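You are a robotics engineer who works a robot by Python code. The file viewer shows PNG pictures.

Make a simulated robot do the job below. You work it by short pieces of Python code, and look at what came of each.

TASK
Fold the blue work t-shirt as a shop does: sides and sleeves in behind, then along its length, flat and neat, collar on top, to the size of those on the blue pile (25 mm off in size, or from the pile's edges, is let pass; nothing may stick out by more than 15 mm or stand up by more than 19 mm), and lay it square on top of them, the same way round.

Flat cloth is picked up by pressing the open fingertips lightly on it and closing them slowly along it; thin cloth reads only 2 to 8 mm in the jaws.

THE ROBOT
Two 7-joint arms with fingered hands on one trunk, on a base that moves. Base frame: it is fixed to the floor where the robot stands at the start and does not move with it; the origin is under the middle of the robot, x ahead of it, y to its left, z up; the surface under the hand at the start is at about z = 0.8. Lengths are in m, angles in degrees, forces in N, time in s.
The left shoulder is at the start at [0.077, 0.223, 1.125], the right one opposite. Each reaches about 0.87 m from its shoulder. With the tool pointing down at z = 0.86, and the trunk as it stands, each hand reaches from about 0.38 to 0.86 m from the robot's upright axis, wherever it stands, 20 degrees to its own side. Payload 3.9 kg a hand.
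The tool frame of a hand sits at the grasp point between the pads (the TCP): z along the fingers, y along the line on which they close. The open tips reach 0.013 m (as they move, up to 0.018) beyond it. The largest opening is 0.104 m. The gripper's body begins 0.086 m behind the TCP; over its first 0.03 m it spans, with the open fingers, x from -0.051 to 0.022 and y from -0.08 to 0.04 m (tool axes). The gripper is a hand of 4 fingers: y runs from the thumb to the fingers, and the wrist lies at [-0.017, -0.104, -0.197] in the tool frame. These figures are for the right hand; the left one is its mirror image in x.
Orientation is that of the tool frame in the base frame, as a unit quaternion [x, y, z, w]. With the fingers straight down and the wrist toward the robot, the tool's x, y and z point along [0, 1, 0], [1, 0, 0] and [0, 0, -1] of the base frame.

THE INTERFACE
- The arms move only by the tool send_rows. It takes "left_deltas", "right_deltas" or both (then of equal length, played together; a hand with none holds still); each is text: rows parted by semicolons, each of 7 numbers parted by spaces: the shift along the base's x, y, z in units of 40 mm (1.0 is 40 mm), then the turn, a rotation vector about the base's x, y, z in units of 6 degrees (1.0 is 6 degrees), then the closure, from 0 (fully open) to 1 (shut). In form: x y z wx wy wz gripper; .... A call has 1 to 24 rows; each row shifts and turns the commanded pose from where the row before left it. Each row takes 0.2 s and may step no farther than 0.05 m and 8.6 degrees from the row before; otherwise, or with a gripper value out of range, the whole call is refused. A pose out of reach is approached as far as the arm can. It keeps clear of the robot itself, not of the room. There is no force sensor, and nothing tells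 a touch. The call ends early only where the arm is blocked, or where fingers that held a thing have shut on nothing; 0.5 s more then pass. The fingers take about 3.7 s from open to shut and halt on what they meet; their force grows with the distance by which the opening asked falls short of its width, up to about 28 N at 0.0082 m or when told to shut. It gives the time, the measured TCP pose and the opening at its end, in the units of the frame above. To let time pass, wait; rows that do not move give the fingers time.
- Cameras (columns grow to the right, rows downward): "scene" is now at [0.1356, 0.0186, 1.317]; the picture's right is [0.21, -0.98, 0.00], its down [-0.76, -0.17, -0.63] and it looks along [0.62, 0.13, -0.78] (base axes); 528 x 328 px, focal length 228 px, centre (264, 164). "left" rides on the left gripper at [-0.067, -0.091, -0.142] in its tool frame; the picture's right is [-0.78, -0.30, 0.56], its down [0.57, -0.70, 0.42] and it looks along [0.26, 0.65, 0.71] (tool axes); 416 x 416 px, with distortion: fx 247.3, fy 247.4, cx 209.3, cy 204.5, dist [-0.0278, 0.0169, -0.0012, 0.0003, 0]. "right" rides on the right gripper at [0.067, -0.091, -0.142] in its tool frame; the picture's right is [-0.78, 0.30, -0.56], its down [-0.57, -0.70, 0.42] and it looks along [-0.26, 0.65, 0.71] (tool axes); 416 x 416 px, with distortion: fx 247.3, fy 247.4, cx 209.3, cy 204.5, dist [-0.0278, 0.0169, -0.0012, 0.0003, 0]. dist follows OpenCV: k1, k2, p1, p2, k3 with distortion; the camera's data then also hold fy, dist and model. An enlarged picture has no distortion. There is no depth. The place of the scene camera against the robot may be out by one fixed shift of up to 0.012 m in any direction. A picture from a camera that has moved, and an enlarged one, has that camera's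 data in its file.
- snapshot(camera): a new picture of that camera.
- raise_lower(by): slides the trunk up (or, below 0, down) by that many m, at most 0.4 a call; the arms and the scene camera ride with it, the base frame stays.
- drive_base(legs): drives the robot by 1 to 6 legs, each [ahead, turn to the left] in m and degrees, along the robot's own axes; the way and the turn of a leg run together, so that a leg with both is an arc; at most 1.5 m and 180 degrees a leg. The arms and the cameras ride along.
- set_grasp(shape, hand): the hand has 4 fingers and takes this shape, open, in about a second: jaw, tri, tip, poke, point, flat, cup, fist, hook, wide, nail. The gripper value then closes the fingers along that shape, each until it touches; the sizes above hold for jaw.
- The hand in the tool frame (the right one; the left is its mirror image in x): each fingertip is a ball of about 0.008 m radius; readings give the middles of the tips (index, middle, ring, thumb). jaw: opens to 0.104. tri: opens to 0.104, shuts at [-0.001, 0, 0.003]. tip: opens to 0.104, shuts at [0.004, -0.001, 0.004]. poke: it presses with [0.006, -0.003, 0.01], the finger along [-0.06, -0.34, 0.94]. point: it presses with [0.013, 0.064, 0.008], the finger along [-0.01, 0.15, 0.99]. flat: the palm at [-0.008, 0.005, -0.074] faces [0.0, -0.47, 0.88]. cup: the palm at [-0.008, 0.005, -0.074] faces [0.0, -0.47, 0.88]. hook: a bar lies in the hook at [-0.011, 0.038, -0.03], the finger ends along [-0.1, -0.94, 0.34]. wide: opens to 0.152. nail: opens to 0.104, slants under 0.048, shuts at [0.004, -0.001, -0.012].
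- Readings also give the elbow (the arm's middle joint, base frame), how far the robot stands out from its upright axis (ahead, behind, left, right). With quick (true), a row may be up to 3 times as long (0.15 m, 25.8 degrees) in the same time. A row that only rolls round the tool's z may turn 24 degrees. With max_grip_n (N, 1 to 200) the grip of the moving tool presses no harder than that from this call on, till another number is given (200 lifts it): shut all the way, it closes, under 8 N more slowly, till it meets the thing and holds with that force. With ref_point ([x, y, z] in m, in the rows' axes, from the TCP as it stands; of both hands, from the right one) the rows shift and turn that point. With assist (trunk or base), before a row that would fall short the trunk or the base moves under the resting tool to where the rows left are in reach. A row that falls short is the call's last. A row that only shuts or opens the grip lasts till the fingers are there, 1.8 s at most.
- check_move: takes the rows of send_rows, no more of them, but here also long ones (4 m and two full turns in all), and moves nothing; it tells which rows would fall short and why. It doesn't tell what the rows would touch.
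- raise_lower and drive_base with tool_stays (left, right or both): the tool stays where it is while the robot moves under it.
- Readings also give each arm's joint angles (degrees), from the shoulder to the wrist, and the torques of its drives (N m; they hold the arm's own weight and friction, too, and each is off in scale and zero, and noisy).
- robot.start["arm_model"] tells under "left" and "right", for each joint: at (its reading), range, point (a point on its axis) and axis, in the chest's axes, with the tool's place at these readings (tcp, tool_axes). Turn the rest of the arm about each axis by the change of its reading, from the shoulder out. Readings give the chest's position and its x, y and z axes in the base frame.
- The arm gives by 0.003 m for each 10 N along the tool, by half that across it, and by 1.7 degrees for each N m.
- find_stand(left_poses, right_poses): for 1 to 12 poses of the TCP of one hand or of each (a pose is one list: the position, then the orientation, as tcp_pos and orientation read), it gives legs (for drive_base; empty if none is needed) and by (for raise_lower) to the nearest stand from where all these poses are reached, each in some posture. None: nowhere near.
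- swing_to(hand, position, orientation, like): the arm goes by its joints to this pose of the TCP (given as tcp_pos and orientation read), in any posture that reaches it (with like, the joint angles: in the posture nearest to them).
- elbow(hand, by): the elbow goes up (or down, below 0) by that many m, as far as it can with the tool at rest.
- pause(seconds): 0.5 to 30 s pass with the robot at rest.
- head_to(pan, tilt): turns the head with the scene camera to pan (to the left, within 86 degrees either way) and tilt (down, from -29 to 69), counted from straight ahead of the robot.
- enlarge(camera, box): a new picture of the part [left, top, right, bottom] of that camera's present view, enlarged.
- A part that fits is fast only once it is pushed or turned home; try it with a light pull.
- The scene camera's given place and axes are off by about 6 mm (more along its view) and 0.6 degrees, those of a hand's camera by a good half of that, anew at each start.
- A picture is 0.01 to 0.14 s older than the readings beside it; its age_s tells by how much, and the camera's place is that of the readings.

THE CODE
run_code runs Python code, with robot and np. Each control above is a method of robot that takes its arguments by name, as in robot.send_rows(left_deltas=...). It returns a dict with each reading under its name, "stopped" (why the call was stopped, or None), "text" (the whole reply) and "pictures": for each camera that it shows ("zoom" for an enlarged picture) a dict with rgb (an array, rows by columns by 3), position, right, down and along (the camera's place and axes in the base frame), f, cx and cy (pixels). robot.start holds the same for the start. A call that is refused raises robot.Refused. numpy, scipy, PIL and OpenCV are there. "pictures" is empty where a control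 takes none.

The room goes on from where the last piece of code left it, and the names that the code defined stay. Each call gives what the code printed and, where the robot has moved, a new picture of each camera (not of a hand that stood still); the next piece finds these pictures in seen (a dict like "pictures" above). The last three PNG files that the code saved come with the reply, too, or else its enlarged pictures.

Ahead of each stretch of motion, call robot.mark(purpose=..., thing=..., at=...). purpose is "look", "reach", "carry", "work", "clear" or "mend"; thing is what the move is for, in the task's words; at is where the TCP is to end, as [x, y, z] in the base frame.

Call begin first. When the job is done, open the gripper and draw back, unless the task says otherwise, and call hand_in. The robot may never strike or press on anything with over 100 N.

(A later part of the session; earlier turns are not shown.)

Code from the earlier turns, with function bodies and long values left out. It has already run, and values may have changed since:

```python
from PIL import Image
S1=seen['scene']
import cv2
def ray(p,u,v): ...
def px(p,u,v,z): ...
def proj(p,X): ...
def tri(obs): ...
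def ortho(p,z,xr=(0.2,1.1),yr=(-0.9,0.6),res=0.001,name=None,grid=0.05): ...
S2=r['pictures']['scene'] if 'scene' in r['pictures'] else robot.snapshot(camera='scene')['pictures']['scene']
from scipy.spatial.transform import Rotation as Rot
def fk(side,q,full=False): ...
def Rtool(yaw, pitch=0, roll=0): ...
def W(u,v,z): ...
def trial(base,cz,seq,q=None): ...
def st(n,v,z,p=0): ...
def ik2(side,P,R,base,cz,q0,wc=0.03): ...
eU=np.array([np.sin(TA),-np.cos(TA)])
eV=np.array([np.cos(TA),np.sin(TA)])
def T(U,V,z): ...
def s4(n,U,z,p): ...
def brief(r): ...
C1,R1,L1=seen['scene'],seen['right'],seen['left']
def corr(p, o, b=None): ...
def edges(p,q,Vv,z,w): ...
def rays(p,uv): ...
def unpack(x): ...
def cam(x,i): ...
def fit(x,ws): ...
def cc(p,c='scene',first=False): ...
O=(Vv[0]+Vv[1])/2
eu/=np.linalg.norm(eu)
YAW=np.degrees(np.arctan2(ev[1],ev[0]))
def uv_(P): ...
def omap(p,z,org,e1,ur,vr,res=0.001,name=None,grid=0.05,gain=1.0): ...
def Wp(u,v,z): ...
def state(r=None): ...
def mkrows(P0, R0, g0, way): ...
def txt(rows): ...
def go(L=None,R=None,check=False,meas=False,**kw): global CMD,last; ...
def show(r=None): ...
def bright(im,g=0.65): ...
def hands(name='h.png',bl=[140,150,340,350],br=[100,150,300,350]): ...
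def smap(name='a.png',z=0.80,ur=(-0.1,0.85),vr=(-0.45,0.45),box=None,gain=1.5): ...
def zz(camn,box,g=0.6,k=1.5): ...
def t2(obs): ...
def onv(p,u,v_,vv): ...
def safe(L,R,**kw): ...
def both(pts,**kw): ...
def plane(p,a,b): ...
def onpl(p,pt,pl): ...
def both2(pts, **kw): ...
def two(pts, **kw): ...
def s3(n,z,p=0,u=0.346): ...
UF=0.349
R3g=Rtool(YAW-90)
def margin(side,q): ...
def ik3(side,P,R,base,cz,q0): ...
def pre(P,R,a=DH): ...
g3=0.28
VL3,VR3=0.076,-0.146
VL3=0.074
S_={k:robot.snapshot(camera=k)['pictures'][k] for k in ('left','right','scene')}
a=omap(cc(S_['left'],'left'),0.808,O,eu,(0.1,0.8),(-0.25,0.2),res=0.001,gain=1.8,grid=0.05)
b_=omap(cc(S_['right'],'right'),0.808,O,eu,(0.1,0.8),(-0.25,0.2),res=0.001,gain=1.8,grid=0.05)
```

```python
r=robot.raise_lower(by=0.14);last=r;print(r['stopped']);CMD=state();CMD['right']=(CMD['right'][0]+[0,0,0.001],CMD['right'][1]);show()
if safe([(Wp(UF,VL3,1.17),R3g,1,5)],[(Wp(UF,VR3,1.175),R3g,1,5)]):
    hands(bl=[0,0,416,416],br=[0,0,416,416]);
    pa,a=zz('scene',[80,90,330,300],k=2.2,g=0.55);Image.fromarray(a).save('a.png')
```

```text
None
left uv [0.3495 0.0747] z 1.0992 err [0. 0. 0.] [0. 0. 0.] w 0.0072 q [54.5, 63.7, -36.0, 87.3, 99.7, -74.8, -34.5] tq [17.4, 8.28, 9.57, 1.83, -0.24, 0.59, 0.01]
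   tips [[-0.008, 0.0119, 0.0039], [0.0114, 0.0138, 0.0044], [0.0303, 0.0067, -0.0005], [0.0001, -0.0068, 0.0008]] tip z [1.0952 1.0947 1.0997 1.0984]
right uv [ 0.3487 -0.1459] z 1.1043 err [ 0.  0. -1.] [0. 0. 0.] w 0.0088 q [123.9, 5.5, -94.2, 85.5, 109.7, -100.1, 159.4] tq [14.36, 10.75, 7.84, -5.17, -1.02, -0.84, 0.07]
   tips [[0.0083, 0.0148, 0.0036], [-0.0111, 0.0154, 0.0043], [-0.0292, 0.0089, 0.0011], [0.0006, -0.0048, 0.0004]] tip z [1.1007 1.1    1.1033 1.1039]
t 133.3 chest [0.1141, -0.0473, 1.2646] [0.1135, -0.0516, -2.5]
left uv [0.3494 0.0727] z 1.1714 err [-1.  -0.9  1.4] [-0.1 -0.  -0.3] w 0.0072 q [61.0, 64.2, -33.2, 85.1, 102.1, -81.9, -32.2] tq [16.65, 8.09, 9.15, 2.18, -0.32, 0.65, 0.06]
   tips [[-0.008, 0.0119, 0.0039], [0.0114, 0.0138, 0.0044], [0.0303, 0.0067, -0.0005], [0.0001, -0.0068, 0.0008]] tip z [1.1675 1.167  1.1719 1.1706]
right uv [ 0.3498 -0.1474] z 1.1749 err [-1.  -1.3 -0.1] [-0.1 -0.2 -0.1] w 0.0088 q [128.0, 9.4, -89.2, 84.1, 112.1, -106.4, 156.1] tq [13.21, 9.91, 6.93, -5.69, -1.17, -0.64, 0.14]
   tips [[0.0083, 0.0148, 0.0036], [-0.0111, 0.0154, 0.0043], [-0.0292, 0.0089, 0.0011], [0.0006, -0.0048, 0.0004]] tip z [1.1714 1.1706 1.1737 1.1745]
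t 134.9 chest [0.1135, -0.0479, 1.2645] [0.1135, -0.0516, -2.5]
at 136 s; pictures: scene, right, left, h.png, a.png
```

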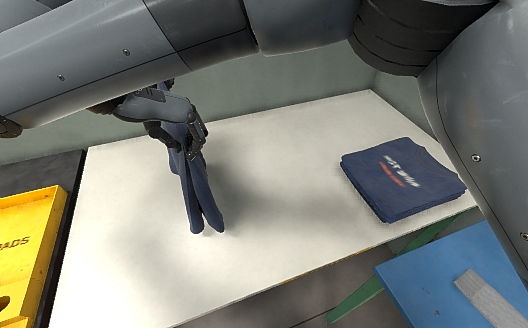

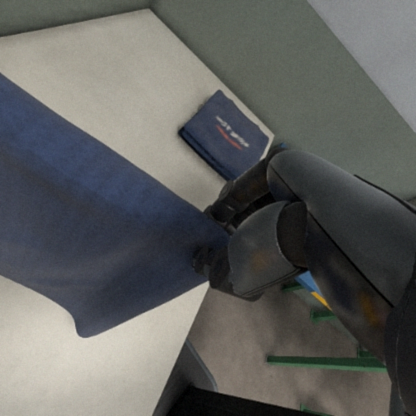

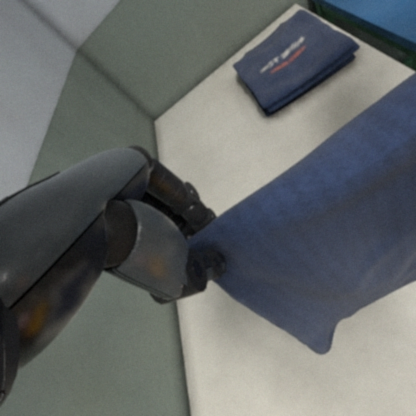

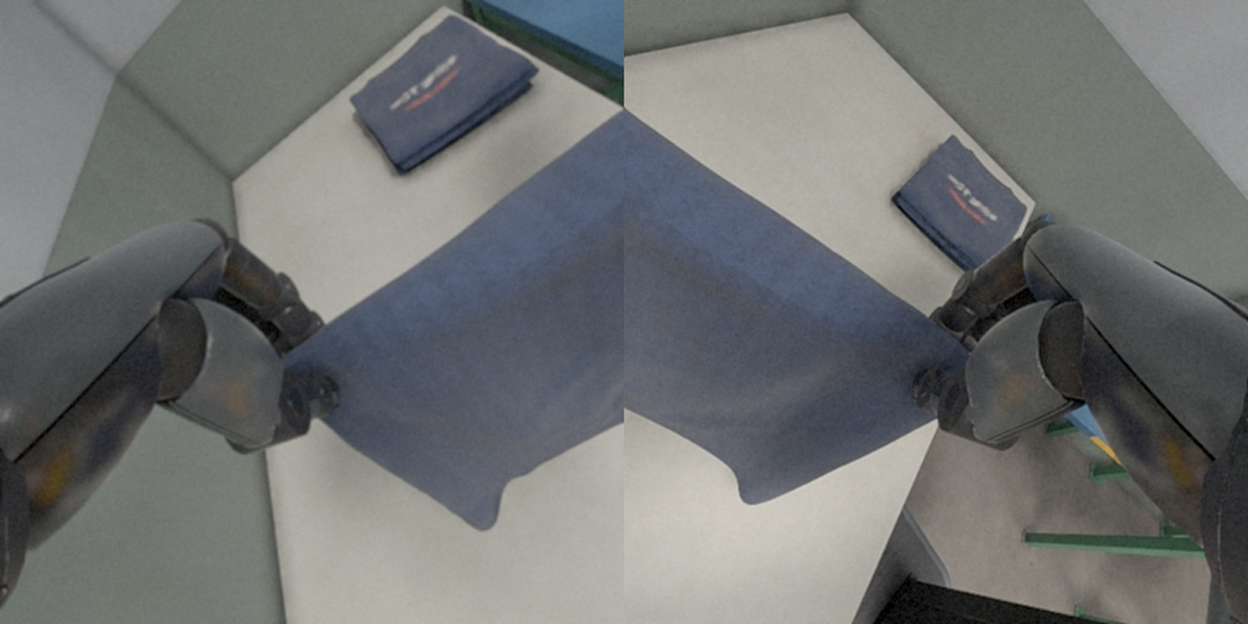

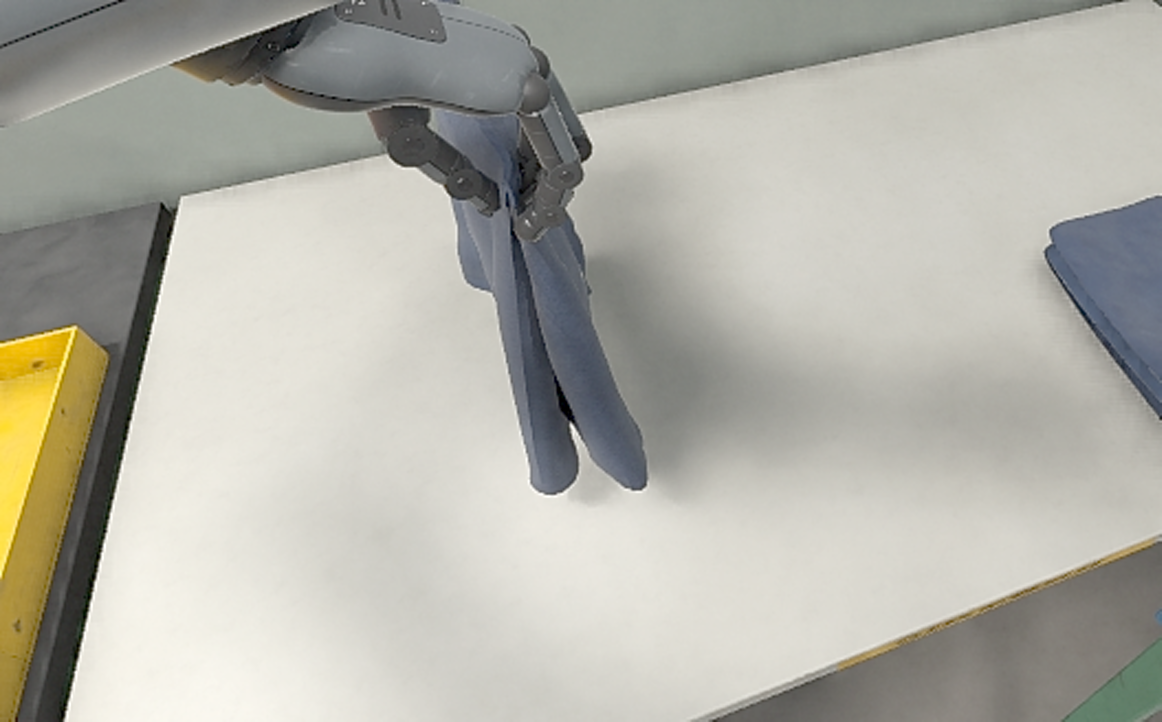

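```python
PS=robot.enlarge(camera='scene',box=[330,125,480,235])['pictures']['zoom']
PLc=robot.enlarge(camera='left',box=[225,0,365,130])['pictures']['zoom']
PRc=robot.enlarge(camera='right',box=[170,80,285,190])['pictures']['zoom']
Z0_=np.zeros(2)
ims=[omap(q,0.838,Z0_,eU,(0.55,1.02),(0.37,0.77),res=0.001,gain=1.7,grid=0.05) for q in (cc(PS),cc(PLc,'left'),cc(PRc,'right'))]
Image.fromarray(np.hstack(ims)).save('a.png')
def UV(P): P=np.atleast_2d(P);return np.c_[P[:,:2]@eU,P[:,:2]@eV,P[:,2]]
qs=cc(seen['scene'])
print('blue corner',[UV(px(qs,375,267,z)) for z in (0.74,0.78,0.8)],UV(tri([(qs,375,267),(cc(S2,first=True),1082/3,255/3),(cc(S1,first=True),291,181),(cc(C1),460,287)])[0]))
print('leg foot',UV(px(qs,331,322,0)),UV(px(cc(S2,first=True),940/3,540/3,0)))
print('white edge',UV(px(qs,300,276,0.8)),UV(px(qs,478,203,0.8)),UV(px(qs,370,89,0.8)))
print('base',UV([0.1135,-0.0516,0]))
```

```text
blue corner [array([[0.5267, 0.3314, 0.74  ]]), array([[0.5046, 0.3255, 0.78  ]]), array([[0.4936, 0.3225, 0.8   ]])] [[0.4947 0.3224 0.7967]]
leg foot [[0.5332 0.281  0.    ]] [[0.5102 0.2869 0.    ]]
white edge [[0.284  0.3691 0.8   ]] [[0.9629 0.3848 0.8   ]] [[1.0737 1.1366 0.8   ]]
base [[0.0825 0.0935 0.    ]]
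at 138 s; pictures: a.png
```

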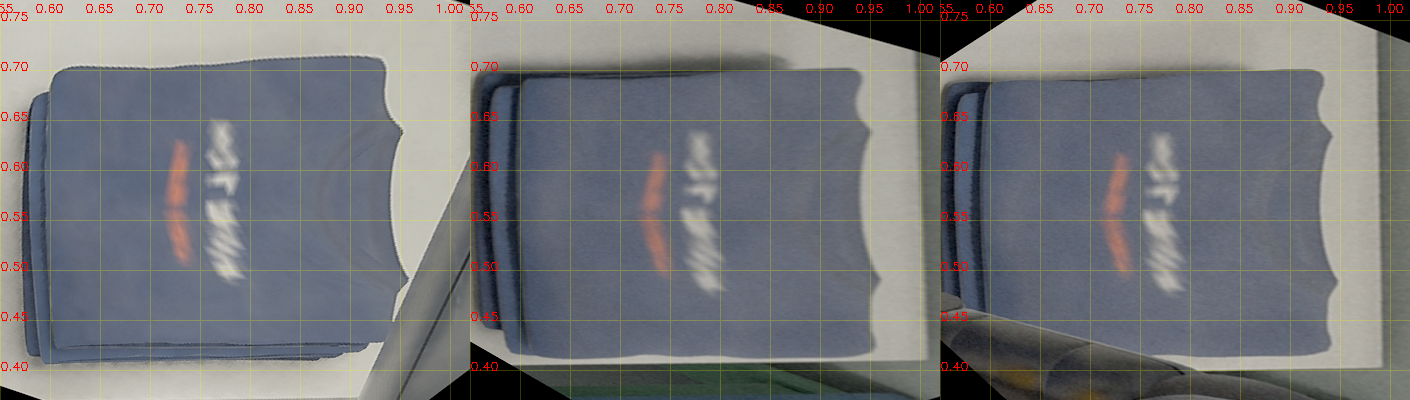

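```python
HS=0.110
def pair(c,yaw,pitch,z,hs=HS,dz=0.004):
    l=np.array([-np.sin(np.radians(yaw)),np.cos(np.radians(yaw))]);c=np.array(c[:2]);R_=Rtool(yaw,pitch)
    return (np.r_[c+hs*l,z-dz],R_),(np.r_[c-hs*l,z],R_)
def pway(keys,k0):
    # key: (cx,cy,yaw,pitch,z,hs,g,n); per-row interpolation, smooth ends optional
    L=[];R=[];a=np.array(k0,float)
    for k in keys:
        b=np.array(k[:7],float);n=k[7]
        for i in range(1,n+1):
            t=i/n
            if len(k)>8: t=0.5-0.5*np.cos(np.pi*t)
            m=a+(b-a)*t;l,r=pair(m[:2],m[2],m[3],m[4],m[5]);L.append((l[0],l[1],m[6],1));R.append((r[0],r[1],m[6],1))
        a=b
    return L,R,a
bS=T(0.18,0.14,0);hS=-47.5
def Tk(U,V): return tuple(T(U,V,0)[:2])
q={'left':np.array([45,40,-10,70,60,-30,-20.]),'right':np.array([75,10,-60,55,-10,-75,95.])}
for U,z,p in ((0.87,1.215,35),(0.95,1.19,50),(0.87,1.10,50),(0.75,0.98,50),(0.635,0.875,50),(0.58,0.89,40)):
    l,r=pair(Tk(U,0.56),-72.1,p,z);q=trial((bS[0],bS[1],hS),1.2645,[('%.2f'%U,l[0],r[0],l[1])],q)
K0=(*((CMD['left'][0]+CMD['right'][0])[:2]/2),YAW-90,0,1.175,HS,1);print(K0,np.linalg.norm((CMD['left'][0]-CMD['right'][0])[:2])/2)
rel=Rot.from_euler('z',-hS,degrees=True).apply(T(0.87,0.56,0)-bS);print(rel)
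cC=np.array([0.1135,-0.0516,0])+Rot.from_euler('z',-2.5,degrees=True).apply(rel);yC=-72.1-hS-2.5
L,R,KC=pway([(cC[0],cC[1],yC,35,1.215,HS,1,18,'s')],K0)
print(robot.check_move(left_deltas=txt(mkrows(*CMD['left'],1,L)),right_deltas=txt(mkrows(*CMD['right'],1,R)))['text'])
```

```text
0.87 | l e=0,0 [ 62  34 -22  64  54 -43  -4] | r e=0,0 [ 72  16 -52  70  -5 -89  77]
0.95 | l e=0,0 [ 78  20 -11  22  88 -24 -58] | r e=0,0 [ 72  14 -59  51 -20 -71  90]
0.87 | l e=0,0 [ 68  51 -71  67 118   8 -32] | r e=0,0 [ 56  10 -56  62 -36 -79  92]
0.75 | l e=0,0 [ 38  59 -54  86  99  14 -29] | r e=0,0 [ 38   1 -60  63 -54 -85  99]
0.64 | l e=0,0 [ 20  61 -57  88  74  30 -12] | r e=0,0 [ 27  -9 -69  50 -64 -91 112]
0.58 | l e=0,0 [  1  65 -33 103  79   9 -21] | r e=0,0 [ 20 -10 -68  64 -62 -93 101]
(np.float64(0.6633742342927742), np.float64(0.13273359287997044), np.float64(-66.26777975659215), 0, 1.175, 0.11, 1) 0.10999999999999997
[0.8036 0.082  0.    ]
every row is in reach
left fingertips at the last pose, as now bent (base frame): [[0.976, 0.08, 1.216], [0.986, 0.096, 1.217], [0.988, 0.116, 1.217], [0.964, 0.095, 1.208]]
right fingertips at the last pose, as now bent (base frame): [[0.886, -0.103, 1.221], [0.878, -0.12, 1.22], [0.863, -0.134, 1.219], [0.867, -0.101, 1.211]]
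at 140 s; pictures: scene
```

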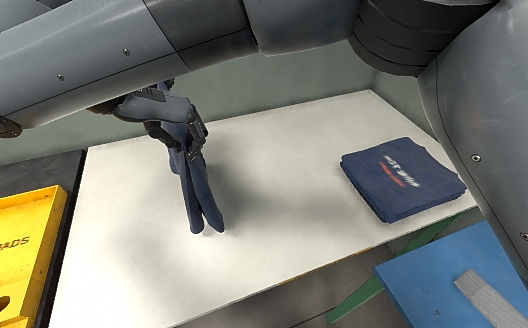

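```python
bS=T(0.185,0.142,0);hS=-55
q={'left':np.array([45,40,-10,70,60,-30,-20.]),'right':np.array([75,10,-60,55,-10,-75,95.])}
for U,z,p in ((0.86,1.215,35),(0.95,1.19,50),(0.87,1.10,50),(0.75,0.98,50),(0.635,0.875,50),(0.58,0.89,40)):
    l,r=pair(Tk(U,0.56),-72.1,p,z);q=trial((bS[0],bS[1],hS),1.2645,[('%.2f'%U,l[0],r[0],l[1])],q)
rel=Rot.from_euler('z',-hS,degrees=True).apply(T(0.86,0.56,0)-bS);print(rel)
cC=np.array([0.1135,-0.0516,0])+Rot.from_euler('z',-2.5,degrees=True).apply(rel);yC=-72.1-hS-2.5
L,R,KC=pway([(cC[0],cC[1],yC,35,1.215,HS,1,20,'s')],K0)
robot.mark(purpose='carry',thing='the folded t-shirt to the blue pile',at=[float(v) for v in T(0.635,0.45,0.875)])
if safe(L,R):
    pa,a=zz('scene',[130,20,400,250],k=2.2,g=0.55);Image.fromarray(a).save('a.png')
```

```text
0.86 | l e=0,0 [ 49  45 -14  79  52 -46   2] | r e=0,0 [ 85  12 -69  66  11 -86  87]
0.95 | l e=0,0 [ 58  34 -18  55  64 -21 -19] | r e=0,0 [ 84   6 -78  40  -4 -67  99]
0.87 | l e=0,0 [ 35  36 -13  77  56 -18 -14] | r e=0,0 [ 68   5 -72  55 -22 -79 100]
0.75 | l e=0,0 [ 17  61 -31  93 102   8 -39] | r e=0,0 [ 48  -4 -73  57 -43 -86 104]
0.64 | l e=0,0 [  5  67 -44  94  74  32 -13] | r e=0,0 [ 33 -15 -80  43 -55 -90 115]
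0.58 | l e=0,0 [ -4  81 -38 108  91  24 -22] | r e=0,0 [ 25 -15 -77  58 -55 -93 104]
[0.7711 0.189  0.    ]
left uv [0.3877 0.2367] z 1.2113 err [-0.4 -0.1  0.3] [-0.1 -0.5 -0.3] w 0.004 q [53.9, 59.2, -34.8, 81.5, 60.1, -33.4, 14.3] tq [18.19, 9.1, 9.46, 3.02, -0.94, 1.24, 0.07]
   tips [[-0.0068, 0.0109, 0.0035], [0.011, 0.0149, 0.0051], [0.0295, 0.0045, -0.0001], [0.0031, -0.0072, 0.0015]] tip z [1.2148 1.2158 1.2141 1.2059]
right uv [0.5485 0.0857] z 1.2144 err [-0.1 -0.8 -0.6] [ 0.2 -0.2  0. ] w 0.0076 q [122.2, 17.0, -119.9, 76.0, 57.8, -67.7, 117.4] tq [19.64, 9.55, 5.64, -7.38, -1.07, -0.66, 0.11]
   tips [[0.0088, 0.016, 0.0046], [-0.0111, 0.0154, 0.0043], [-0.0301, 0.0079, 0.0009], [0.0048, -0.0026, -0.0005]] tip z [1.2199 1.2197 1.2181 1.2133]
t 145.1 chest [0.1138, -0.0474, 1.2632] [0.1135, -0.0516, -2.5]
at 145 s; pictures: scene, right, left, a.png
```

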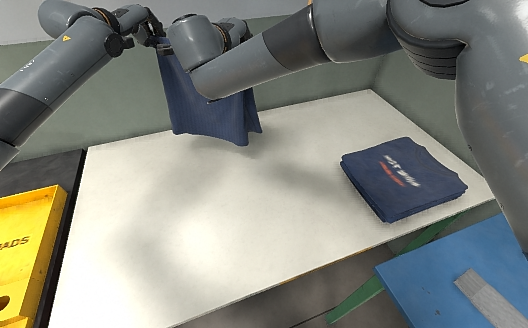

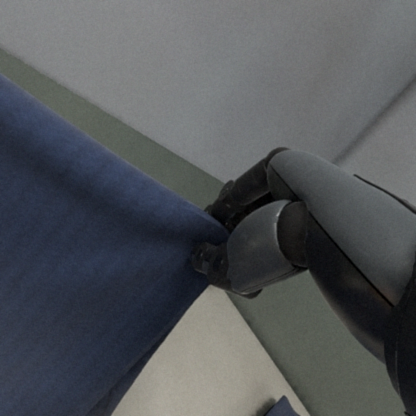

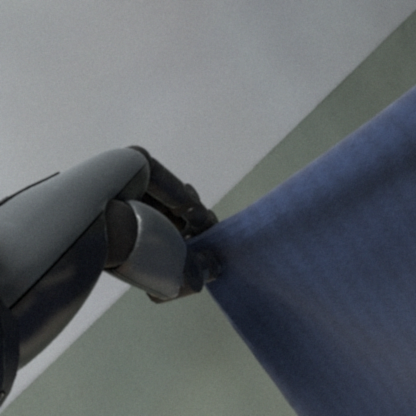

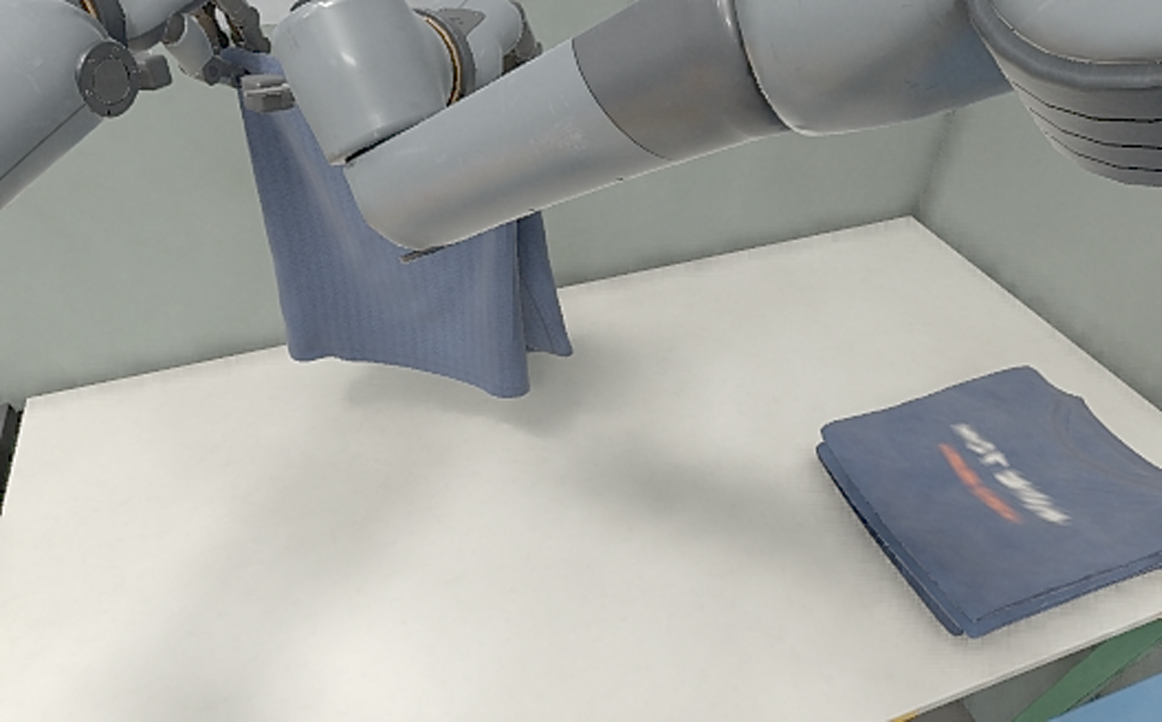

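```python
hands(bl=[160,190,280,310],br=[150,190,270,310])
pa,a=zz('scene',[120,10,208,70],k=2.2,g=0.5);Image.fromarray(a).save('a.png')
```

```text
at 146 s; pictures: h.png, a.png
```

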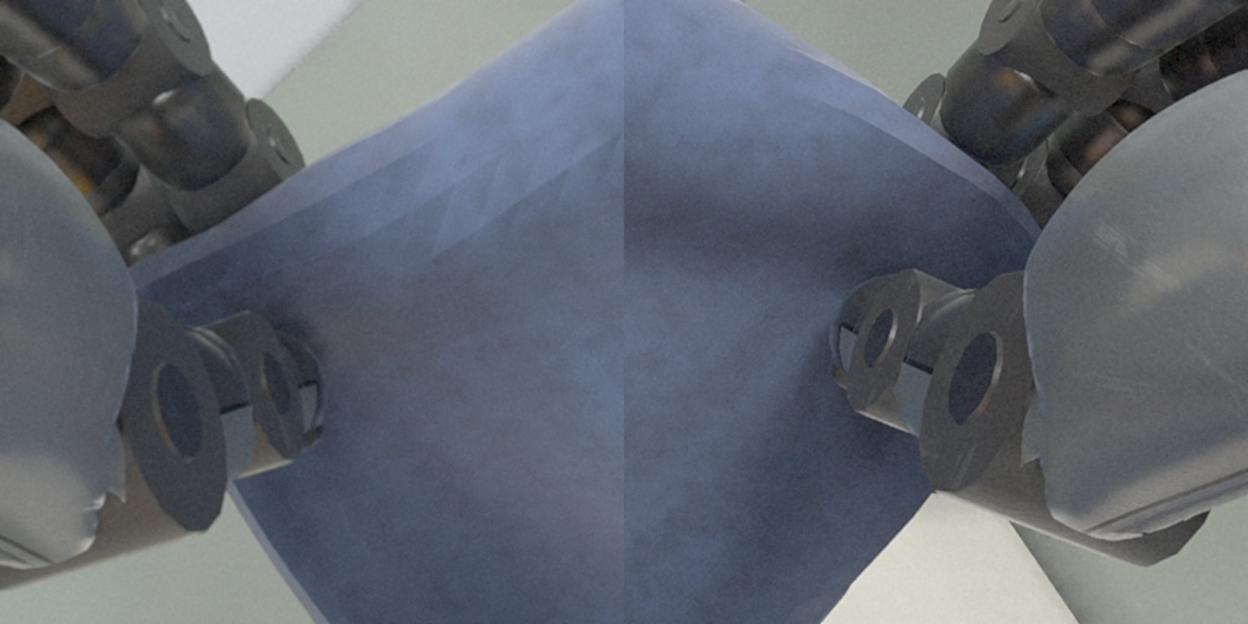

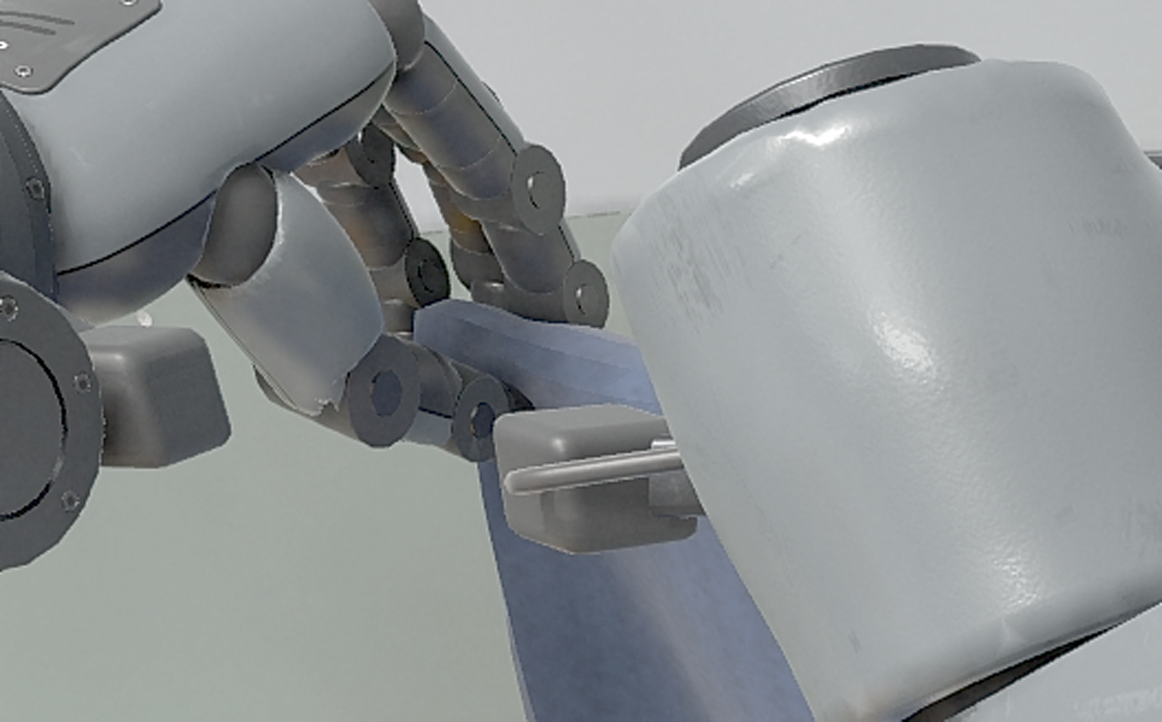

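```python
r=robot.drive_base(legs=[[0,-38],[0.113,-14.5]]);last=r;print(r['stopped']);CMD=state();CMD['right']=(CMD['right'][0]+[0,0,0.0006],CMD['right'][1]);show()
print(UV([*r['robot x, y, heading'][:2],0]),UV(CMD['left'][0]),UV(CMD['right'][0]))
```

```text
None
left uv [ 1.1296 -0.1213] z 1.2054 err [0. 0. 0.] [0. 0. 0.] w 0.004 q [54.1, 59.1, -34.9, 81.3, 60.4, -33.8, 14.0] tq [19.1, 9.67, 9.77, 3.81, -0.94, 1.42, 0.05]
   tips [[-0.0087, 0.0122, 0.0055], [0.011, 0.0149, 0.0051], [0.0295, 0.0045, -0.0001], [0.0011, -0.0071, 0.0009]] tip z [1.2079 1.2097 1.208  1.2006]
right uv [ 1.1117 -0.341 ] z 1.2088 err [ 0.   0.  -0.6] [0. 0. 0.] w 0.0072 q [121.9, 17.0, -119.7, 75.7, 57.7, -67.7, 117.1] tq [20.75, 8.56, 6.3, -7.13, -1.06, -0.64, 0.12]
   tips [[0.0088, 0.016, 0.0046], [-0.0115, 0.0168, 0.0043], [-0.0298, 0.0074, 0.0012], [0.0013, -0.0032, 0.0]] tip z [1.2141 1.2148 1.212  1.207 ]
t 149.9 chest [0.1945, -0.1356, 1.2631] [0.1886, -0.1279, -54.2]
[[0.1775 0.143  0.    ]] [[0.8523 0.68   1.2054]] [[0.8602 0.4597 1.2094]]
at 150 s; pictures: scene, right, left
```

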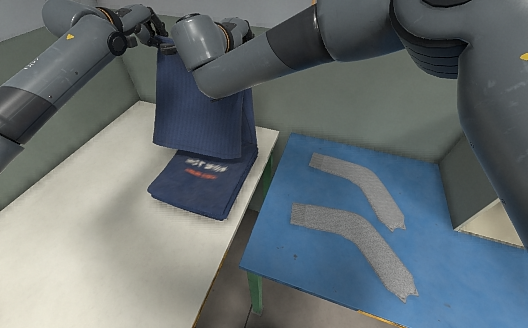

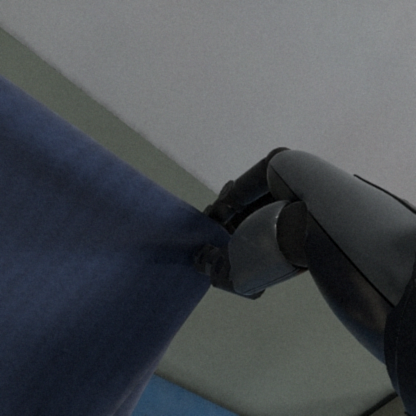

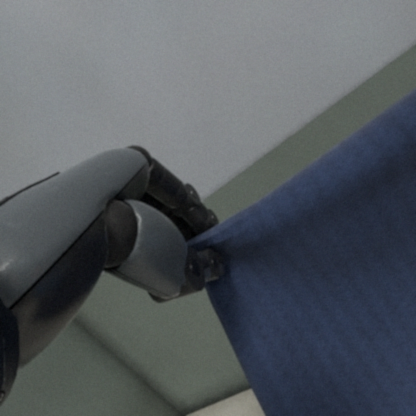

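```python
PS2=robot.enlarge(camera='scene',box=[120,110,300,230])['pictures']['zoom']
Image.fromarray(cv2.resize(bright(PS2['rgb'],0.55),None,fx=2.4,fy=2.4,interpolation=cv2.INTER_CUBIC)).save('b.png')
ims=[omap(cc(q),z,Z0_,eU,(0.55,1.02),(0.37,0.77),res=0.001,gain=1.7,grid=0.05) for q,z in ((PS2,0.842),(PS,0.842),(PS2,0.801))]
Image.fromarray(np.hstack(ims)).save('a.png')
def onU(p,u,v_,U):
    o,dd=ray(p,u,v_);t=(U-o[:2]@eU)/(dd[:2]@eU);return UV(o+t*dd)[0]
qs=cc(seen['scene'])
for pt in ((154,143),(238,159),(250,150),(158,55)): print(pt,[onU(qs,*pt,U) for U in (0.85,0.87,0.9)])
print(UV(qs['position']))
```

```text
(154, 143) [array([0.85  , 0.8847, 0.7754]), array([0.87  , 0.9109, 0.7493]), array([0.9   , 0.9501, 0.7103])]
(238, 159) [array([0.85  , 0.4802, 0.8202]), array([0.87  , 0.491 , 0.7959]), array([0.9   , 0.5074, 0.7594])]
(250, 150) [array([0.85  , 0.4276, 0.8869]), array([0.87  , 0.4365, 0.8651]), array([0.9   , 0.4499, 0.8323])]
(158, 55) [array([0.85  , 0.6997, 1.1802]), array([0.87  , 0.7189, 1.1694]), array([0.9   , 0.7477, 1.1533])]
[[0.3199 0.1914 1.4652]]
at 152 s; pictures: b.png, a.png
```

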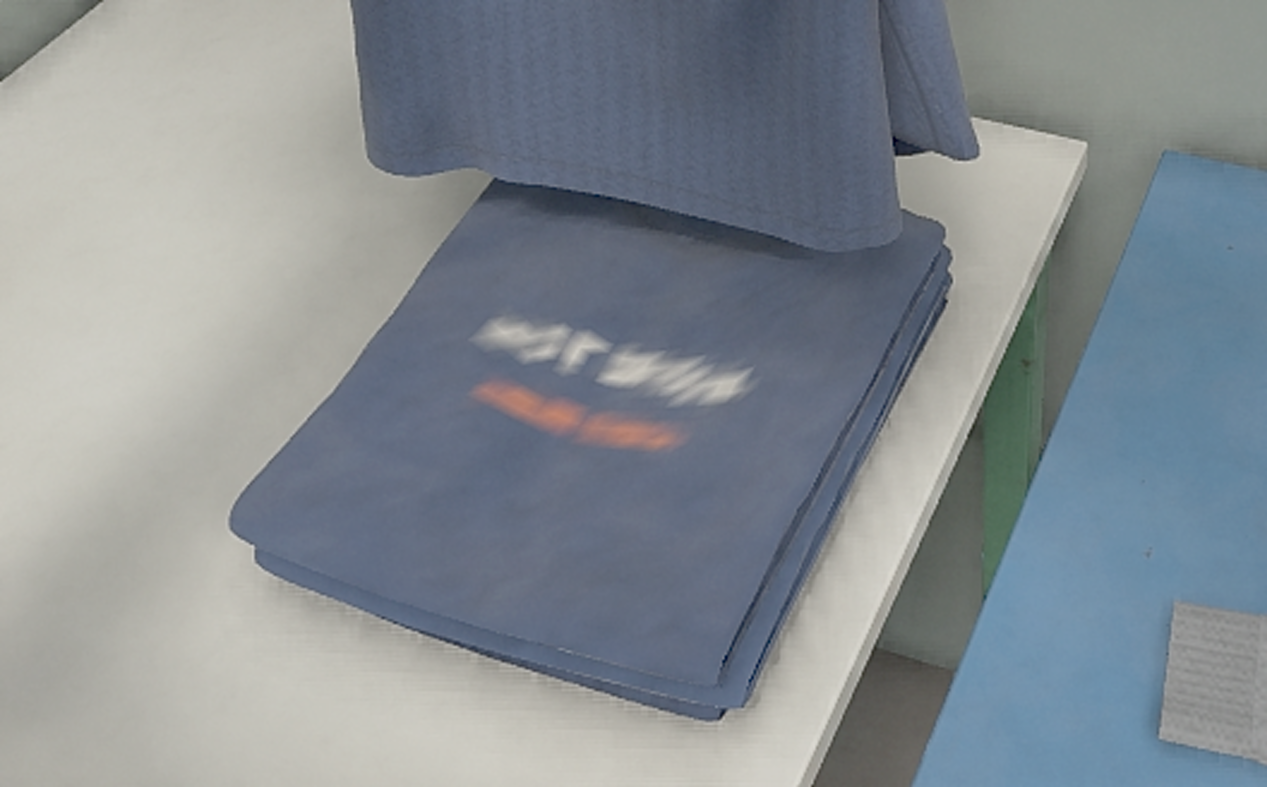

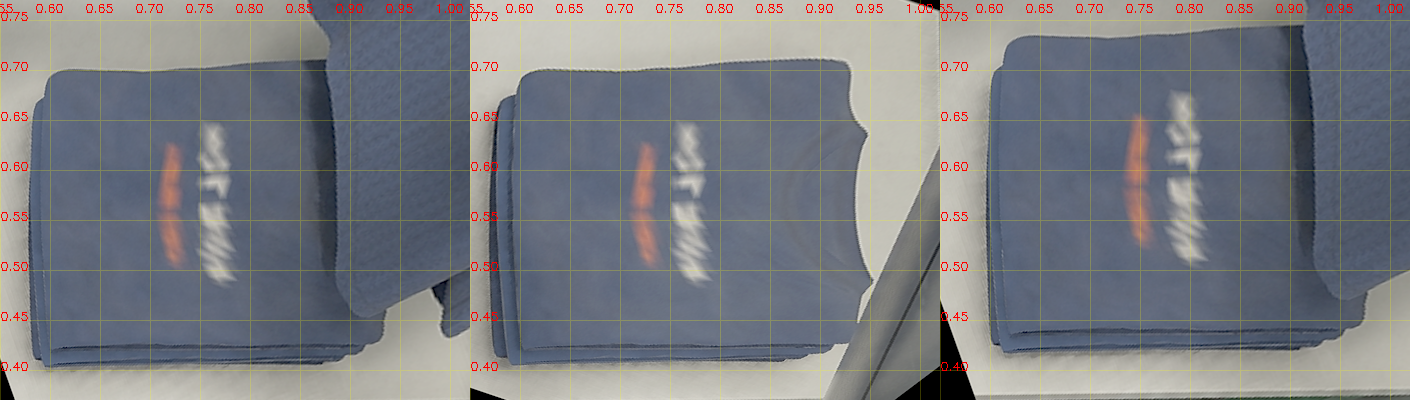

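```python
q2=cc(PS2)
def onz(p,u,v_,z): return UV(px(p,u,v_,z))[0]
for pt in ((385,172),(870,247),(975,158)): print(pt,[onz(q2,pt[0]/2.4,pt[1]/2.4,z) for z in (0.895,0.91)])
PS3=robot.enlarge(camera='scene',box=[120,110,300,230]);print(PS3['text'][:200]);PS3=PS3['pictures']['zoom']
Image.fromarray(cv2.resize(bright(PS3['rgb'],0.55),None,fx=2.4,fy=2.4,interpolation=cv2.INTER_CUBIC)).save('b.png')
```

```text
(385, 172) [array([0.8107, 0.7283, 0.895 ]), array([0.7976, 0.7141, 0.91  ])]
(870, 247) [array([0.8479, 0.4422, 0.895 ]), array([0.8337, 0.4355, 0.91  ])]
(975, 158) [array([0.9376, 0.4132, 0.895 ]), array([0.9211, 0.4072, 0.91  ])]
2.73 times; it has an f, cx and cy of its own
at 154 s; pictures: b.png
```

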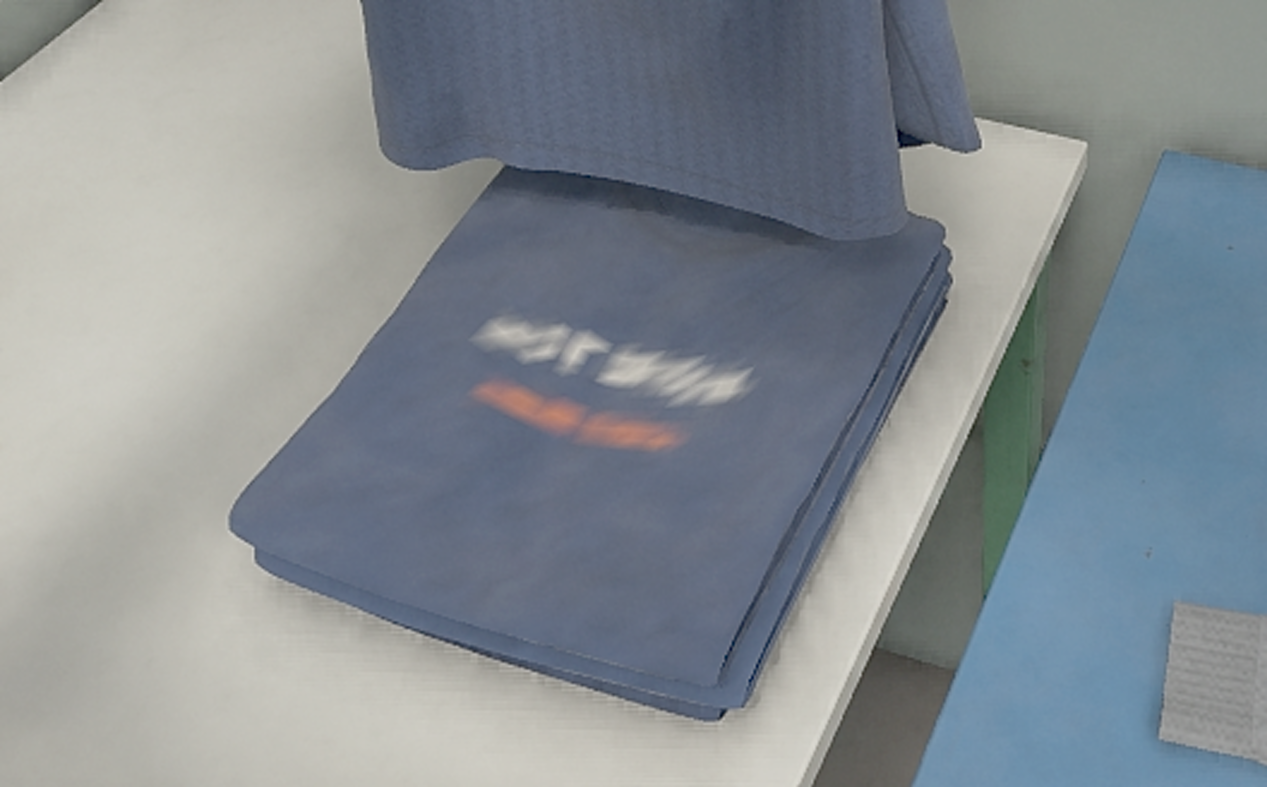

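```python
q1=dict(PS);q1.update(f=227.9,cx=264.,cy=164.);q1=cc(q1)
for pt in ((221,231),(196,233),(172,170)): print(pt,[np.r_[uv_(px(q1,*pt,z))[0],z] for z in (0.865,0.875,0.885)])
q3=cc(PS3)
for pt in ((395,165),(880,236),(978,150)): print(pt,[onz(q3,pt[0]/2.4,pt[1]/2.4,z) for z in (0.895,0.905,0.915)])
PS4=robot.enlarge(camera='scene',box=[205,85,293,170])['pictures']['zoom']
Image.fromarray(cv2.resize(bright(PS4['rgb'],0.5),None,fx=2.4,fy=2.4,interpolation=cv2.INTER_CUBIC)).save('b.png')
```

```text
(221, 231) [array([ 0.3738, -0.1789,  0.865 ]), array([ 0.3735, -0.184 ,  0.875 ]), array([ 0.3732, -0.1892,  0.885 ])]
(196, 233) [array([ 0.309 , -0.1546,  0.865 ]), array([ 0.3098, -0.1601,  0.875 ]), array([ 0.3105, -0.1657,  0.885 ])]
(172, 170) [array([0.2926, 0.1089, 0.865 ]), array([0.2936, 0.0989, 0.875 ]), array([0.2946, 0.089 , 0.885 ])]
(395, 165) [array([0.8179, 0.7265, 0.895 ]), array([0.809, 0.717, 0.905]), array([0.8001, 0.7076, 0.915 ])]
(880, 236) [array([0.8578, 0.4404, 0.895 ]), array([0.8482, 0.436 , 0.905 ]), array([0.8386, 0.4315, 0.915 ])]
(978, 150) [array([0.9449, 0.414 , 0.895 ]), array([0.9338, 0.4101, 0.905 ]), array([0.9227, 0.4061, 0.915 ])]
at 154 s; pictures: b.png
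```

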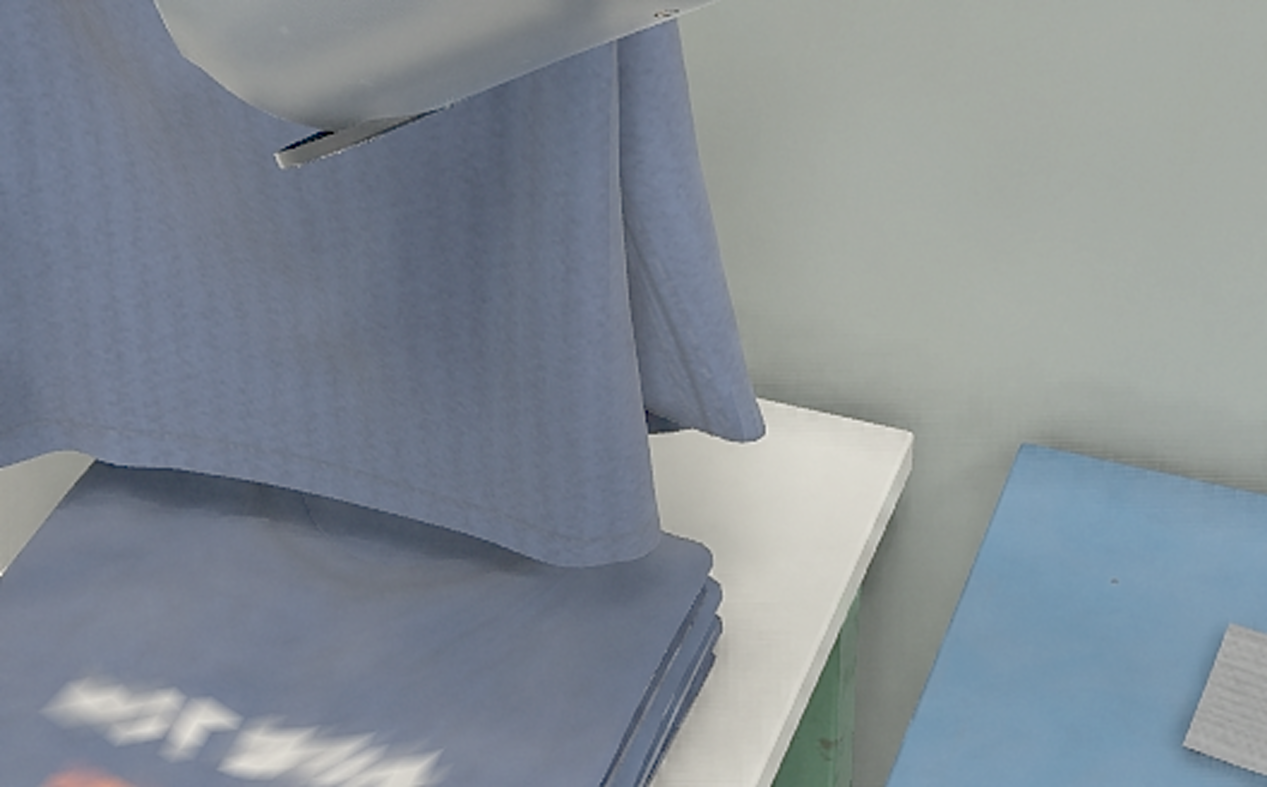

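```python
dv=CMD['left'][0]-CMD['right'][0];yaw_now=np.degrees(np.arctan2(dv[1],dv[0]))-90
K0=(*((CMD['left'][0]+CMD['right'][0])[:2]/2),yaw_now,35,CMD['right'][0][2],np.linalg.norm(dv[:2])/2,1);print(K0)
YP=-71.9
def key(U,z,p,n,g=1,hs=HS,V=None,s=False):
    V=0.561+(U-0.6)*0.019 if V is None else V
    return (*Tk(U,V),YP,p,z,hs,g,n)+(('s',) if s else ())
A1=[key(0.955,1.178,48,8,s=True),key(0.947,1.146,50,3),key(0.90,1.128,50,3),key(0.84,1.095,50,4),key(0.77,1.04,50,5)]
A2=[key(0.70,0.965,50,5),key(0.655,0.905,50,4),key(0.632,0.872,50,4),key(0.57,0.89,45,3)]
L,R,K1=pway(A1,K0)
print(robot.check_move(left_deltas=txt(mkrows(*CMD['left'],1,L)),right_deltas=txt(mkrows(*CMD['right'],1,R)))['text'])
Lc,Rc,_=pway([k[:7]+(2,) for k in A1+A2],K0)
print(robot.check_move(left_deltas=txt(mkrows(*CMD['left'],1,Lc)),right_deltas=txt(mkrows(*CMD['right'],1,Rc)))['text'])
```

```text
(np.float64(0.7953), np.float64(-0.6522), np.float64(-70.94050918341819), 35, np.float64(1.2094), np.float64(0.11024354856407695), 1)
every row is in reach
left fingertips at the last pose, as now bent (base frame): [[0.86, -0.545, 1.047], [0.879, -0.54, 1.05], [0.894, -0.525, 1.045], [0.865, -0.527, 1.035]]
right fingertips at the last pose, as now bent (base frame): [[0.668, -0.61, 1.053], [0.65, -0.616, 1.053], [0.63, -0.614, 1.049], [0.657, -0.597, 1.041]]
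every row is in reach
left fingertips at the last pose, as now bent (base frame): [[0.799, -0.355, 0.897], [0.817, -0.351, 0.899], [0.832, -0.335, 0.895], [0.803, -0.337, 0.886]]
right fingertips at the last pose, as now bent (base frame): [[0.606, -0.421, 0.902], [0.588, -0.427, 0.902], [0.567, -0.425, 0.899], [0.594, -0.407, 0.892]]
at 154 s; pictures: scene, right, left
```

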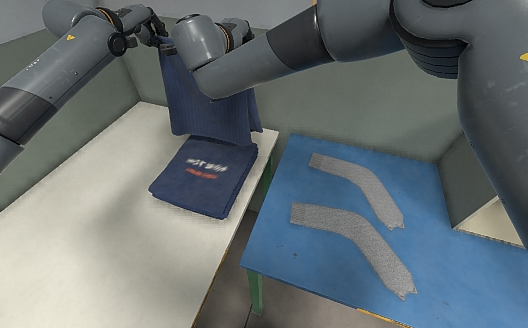

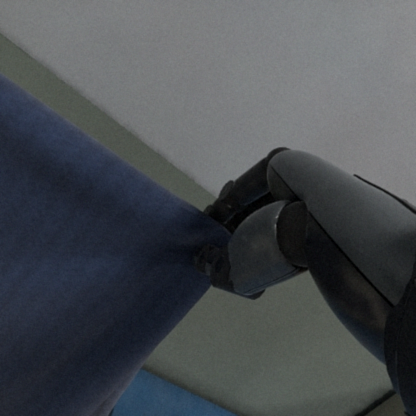

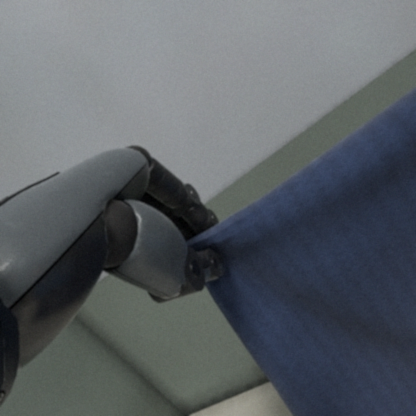

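```python
L,R,K1=pway([key(0.955,1.17,48,10,s=True)],K0)
if safe(L,R):
    PS3=robot.enlarge(camera='scene',box=[120,90,300,230])['pictures']['zoom']
    Image.fromarray(cv2.resize(bright(PS3['rgb'],0.55),None,fx=2.4,fy=2.4,interpolation=cv2.INTER_CUBIC)).save('b.png')
    print(UV(last['left_tcp_pos']),UV(last['right_tcp_pos']))
```

```text
left uv [ 1.2224 -0.1376] z 1.1713 err [-4.8  5.4  5.3] [-0.  -0.2  0.2] w 0.004 q [64.9, 41.8, -44.0, 51.3, 75.2, -10.5, -8.4] tq [21.21, 7.15, 7.06, 4.44, -0.86, 1.32, 0.11]
   tips [[-0.0087, 0.0122, 0.0055], [0.011, 0.0149, 0.0051], [0.0295, 0.0045, -0.0001], [0.0017, -0.0054, 0.0009]] tip z [1.1767 1.179  1.1748 1.1667]
right uv [ 1.2008 -0.3552] z 1.1736 err [-3.6  6.   3.6] [-0.2 -0.4  0.2] w 0.0072 q [102.6, 8.2, -121.4, 47.8, 36.0, -63.0, 118.7] tq [22.32, 8.31, 5.02, -7.23, -0.88, -0.73, 0.13]
   tips [[0.0088, 0.016, 0.0046], [-0.0115, 0.0168, 0.0043], [-0.0298, 0.0074, 0.0012], [0.0013, -0.0032, 0.0]] tip z [1.1826 1.1832 1.1781 1.1712]
t 157.7 chest [0.19, -0.1296, 1.263] [0.1886, -0.1279, -54.2]
[[0.9463 0.6747 1.1713]] [[0.9504 0.4561 1.1736]]
at 158 s; pictures: scene, right, left, b.png
```

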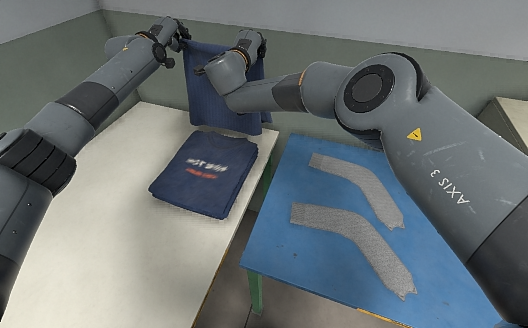

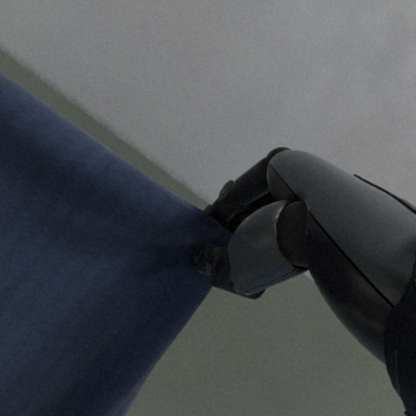

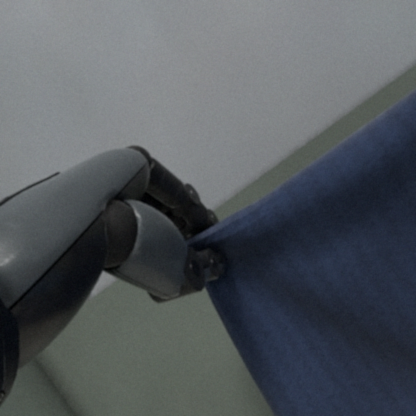

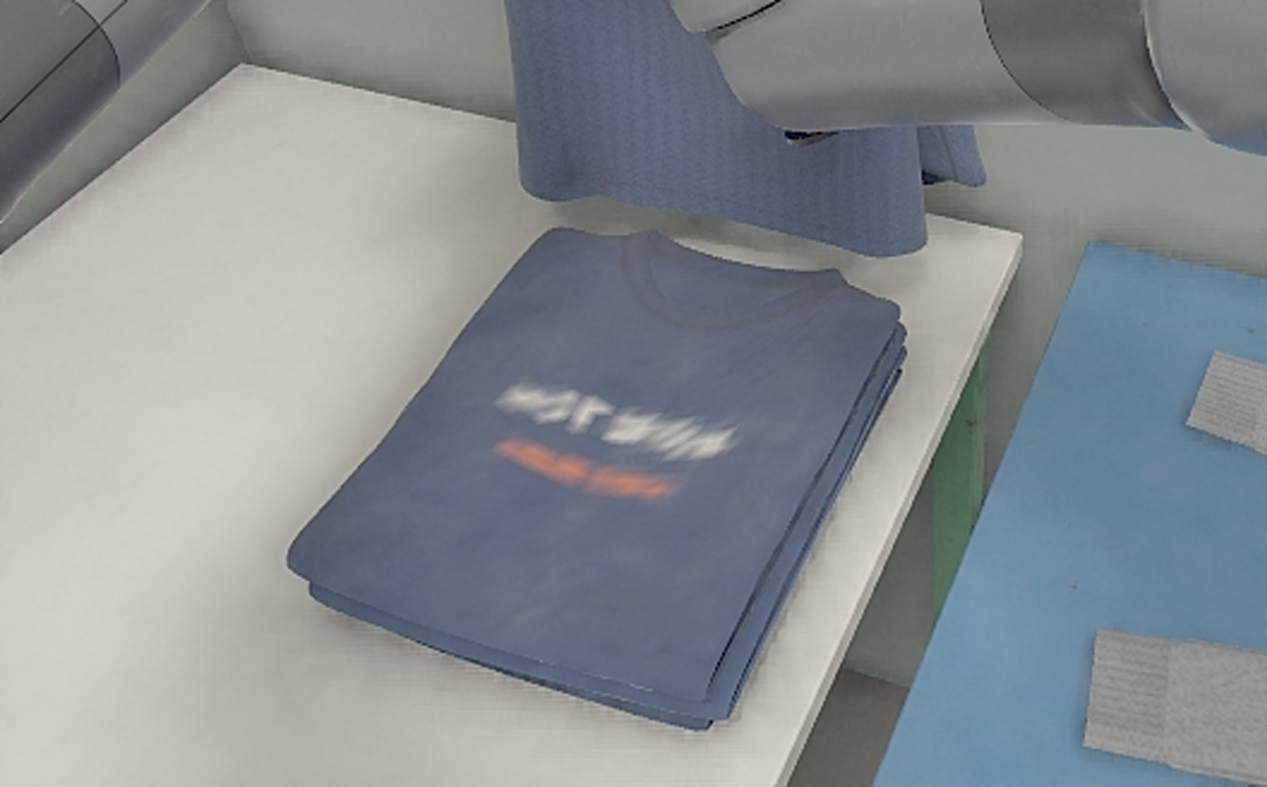

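```python
q3=cc(PS3)
for pt in ((535,195),(900,255),(983,183)): print(pt,[onz(q3,pt[0]/2.4,pt[1]/2.4,z) for z in (0.86,0.87,0.88)])
omap(q3,0.842,Z0_,eU,(0.55,1.05),(0.35,0.8),res=0.0006,gain=1.7,grid=0.05,name='a.png')
PILE=q3
```

```text
(535, 195) [array([0.9332, 0.7239, 0.86  ]), array([0.9229, 0.715 , 0.87  ]), array([0.9126, 0.7061, 0.88  ])]
(900, 255) [array([0.9623, 0.4421, 0.86  ]), array([0.9516, 0.4379, 0.87  ]), array([0.9408, 0.4337, 0.88  ])]
(983, 183) [array([1.0616, 0.4119, 0.86  ]), array([1.0491, 0.4082, 0.87  ]), array([1.0367, 0.4045, 0.88  ])]
at 158 s; pictures: a.png
```

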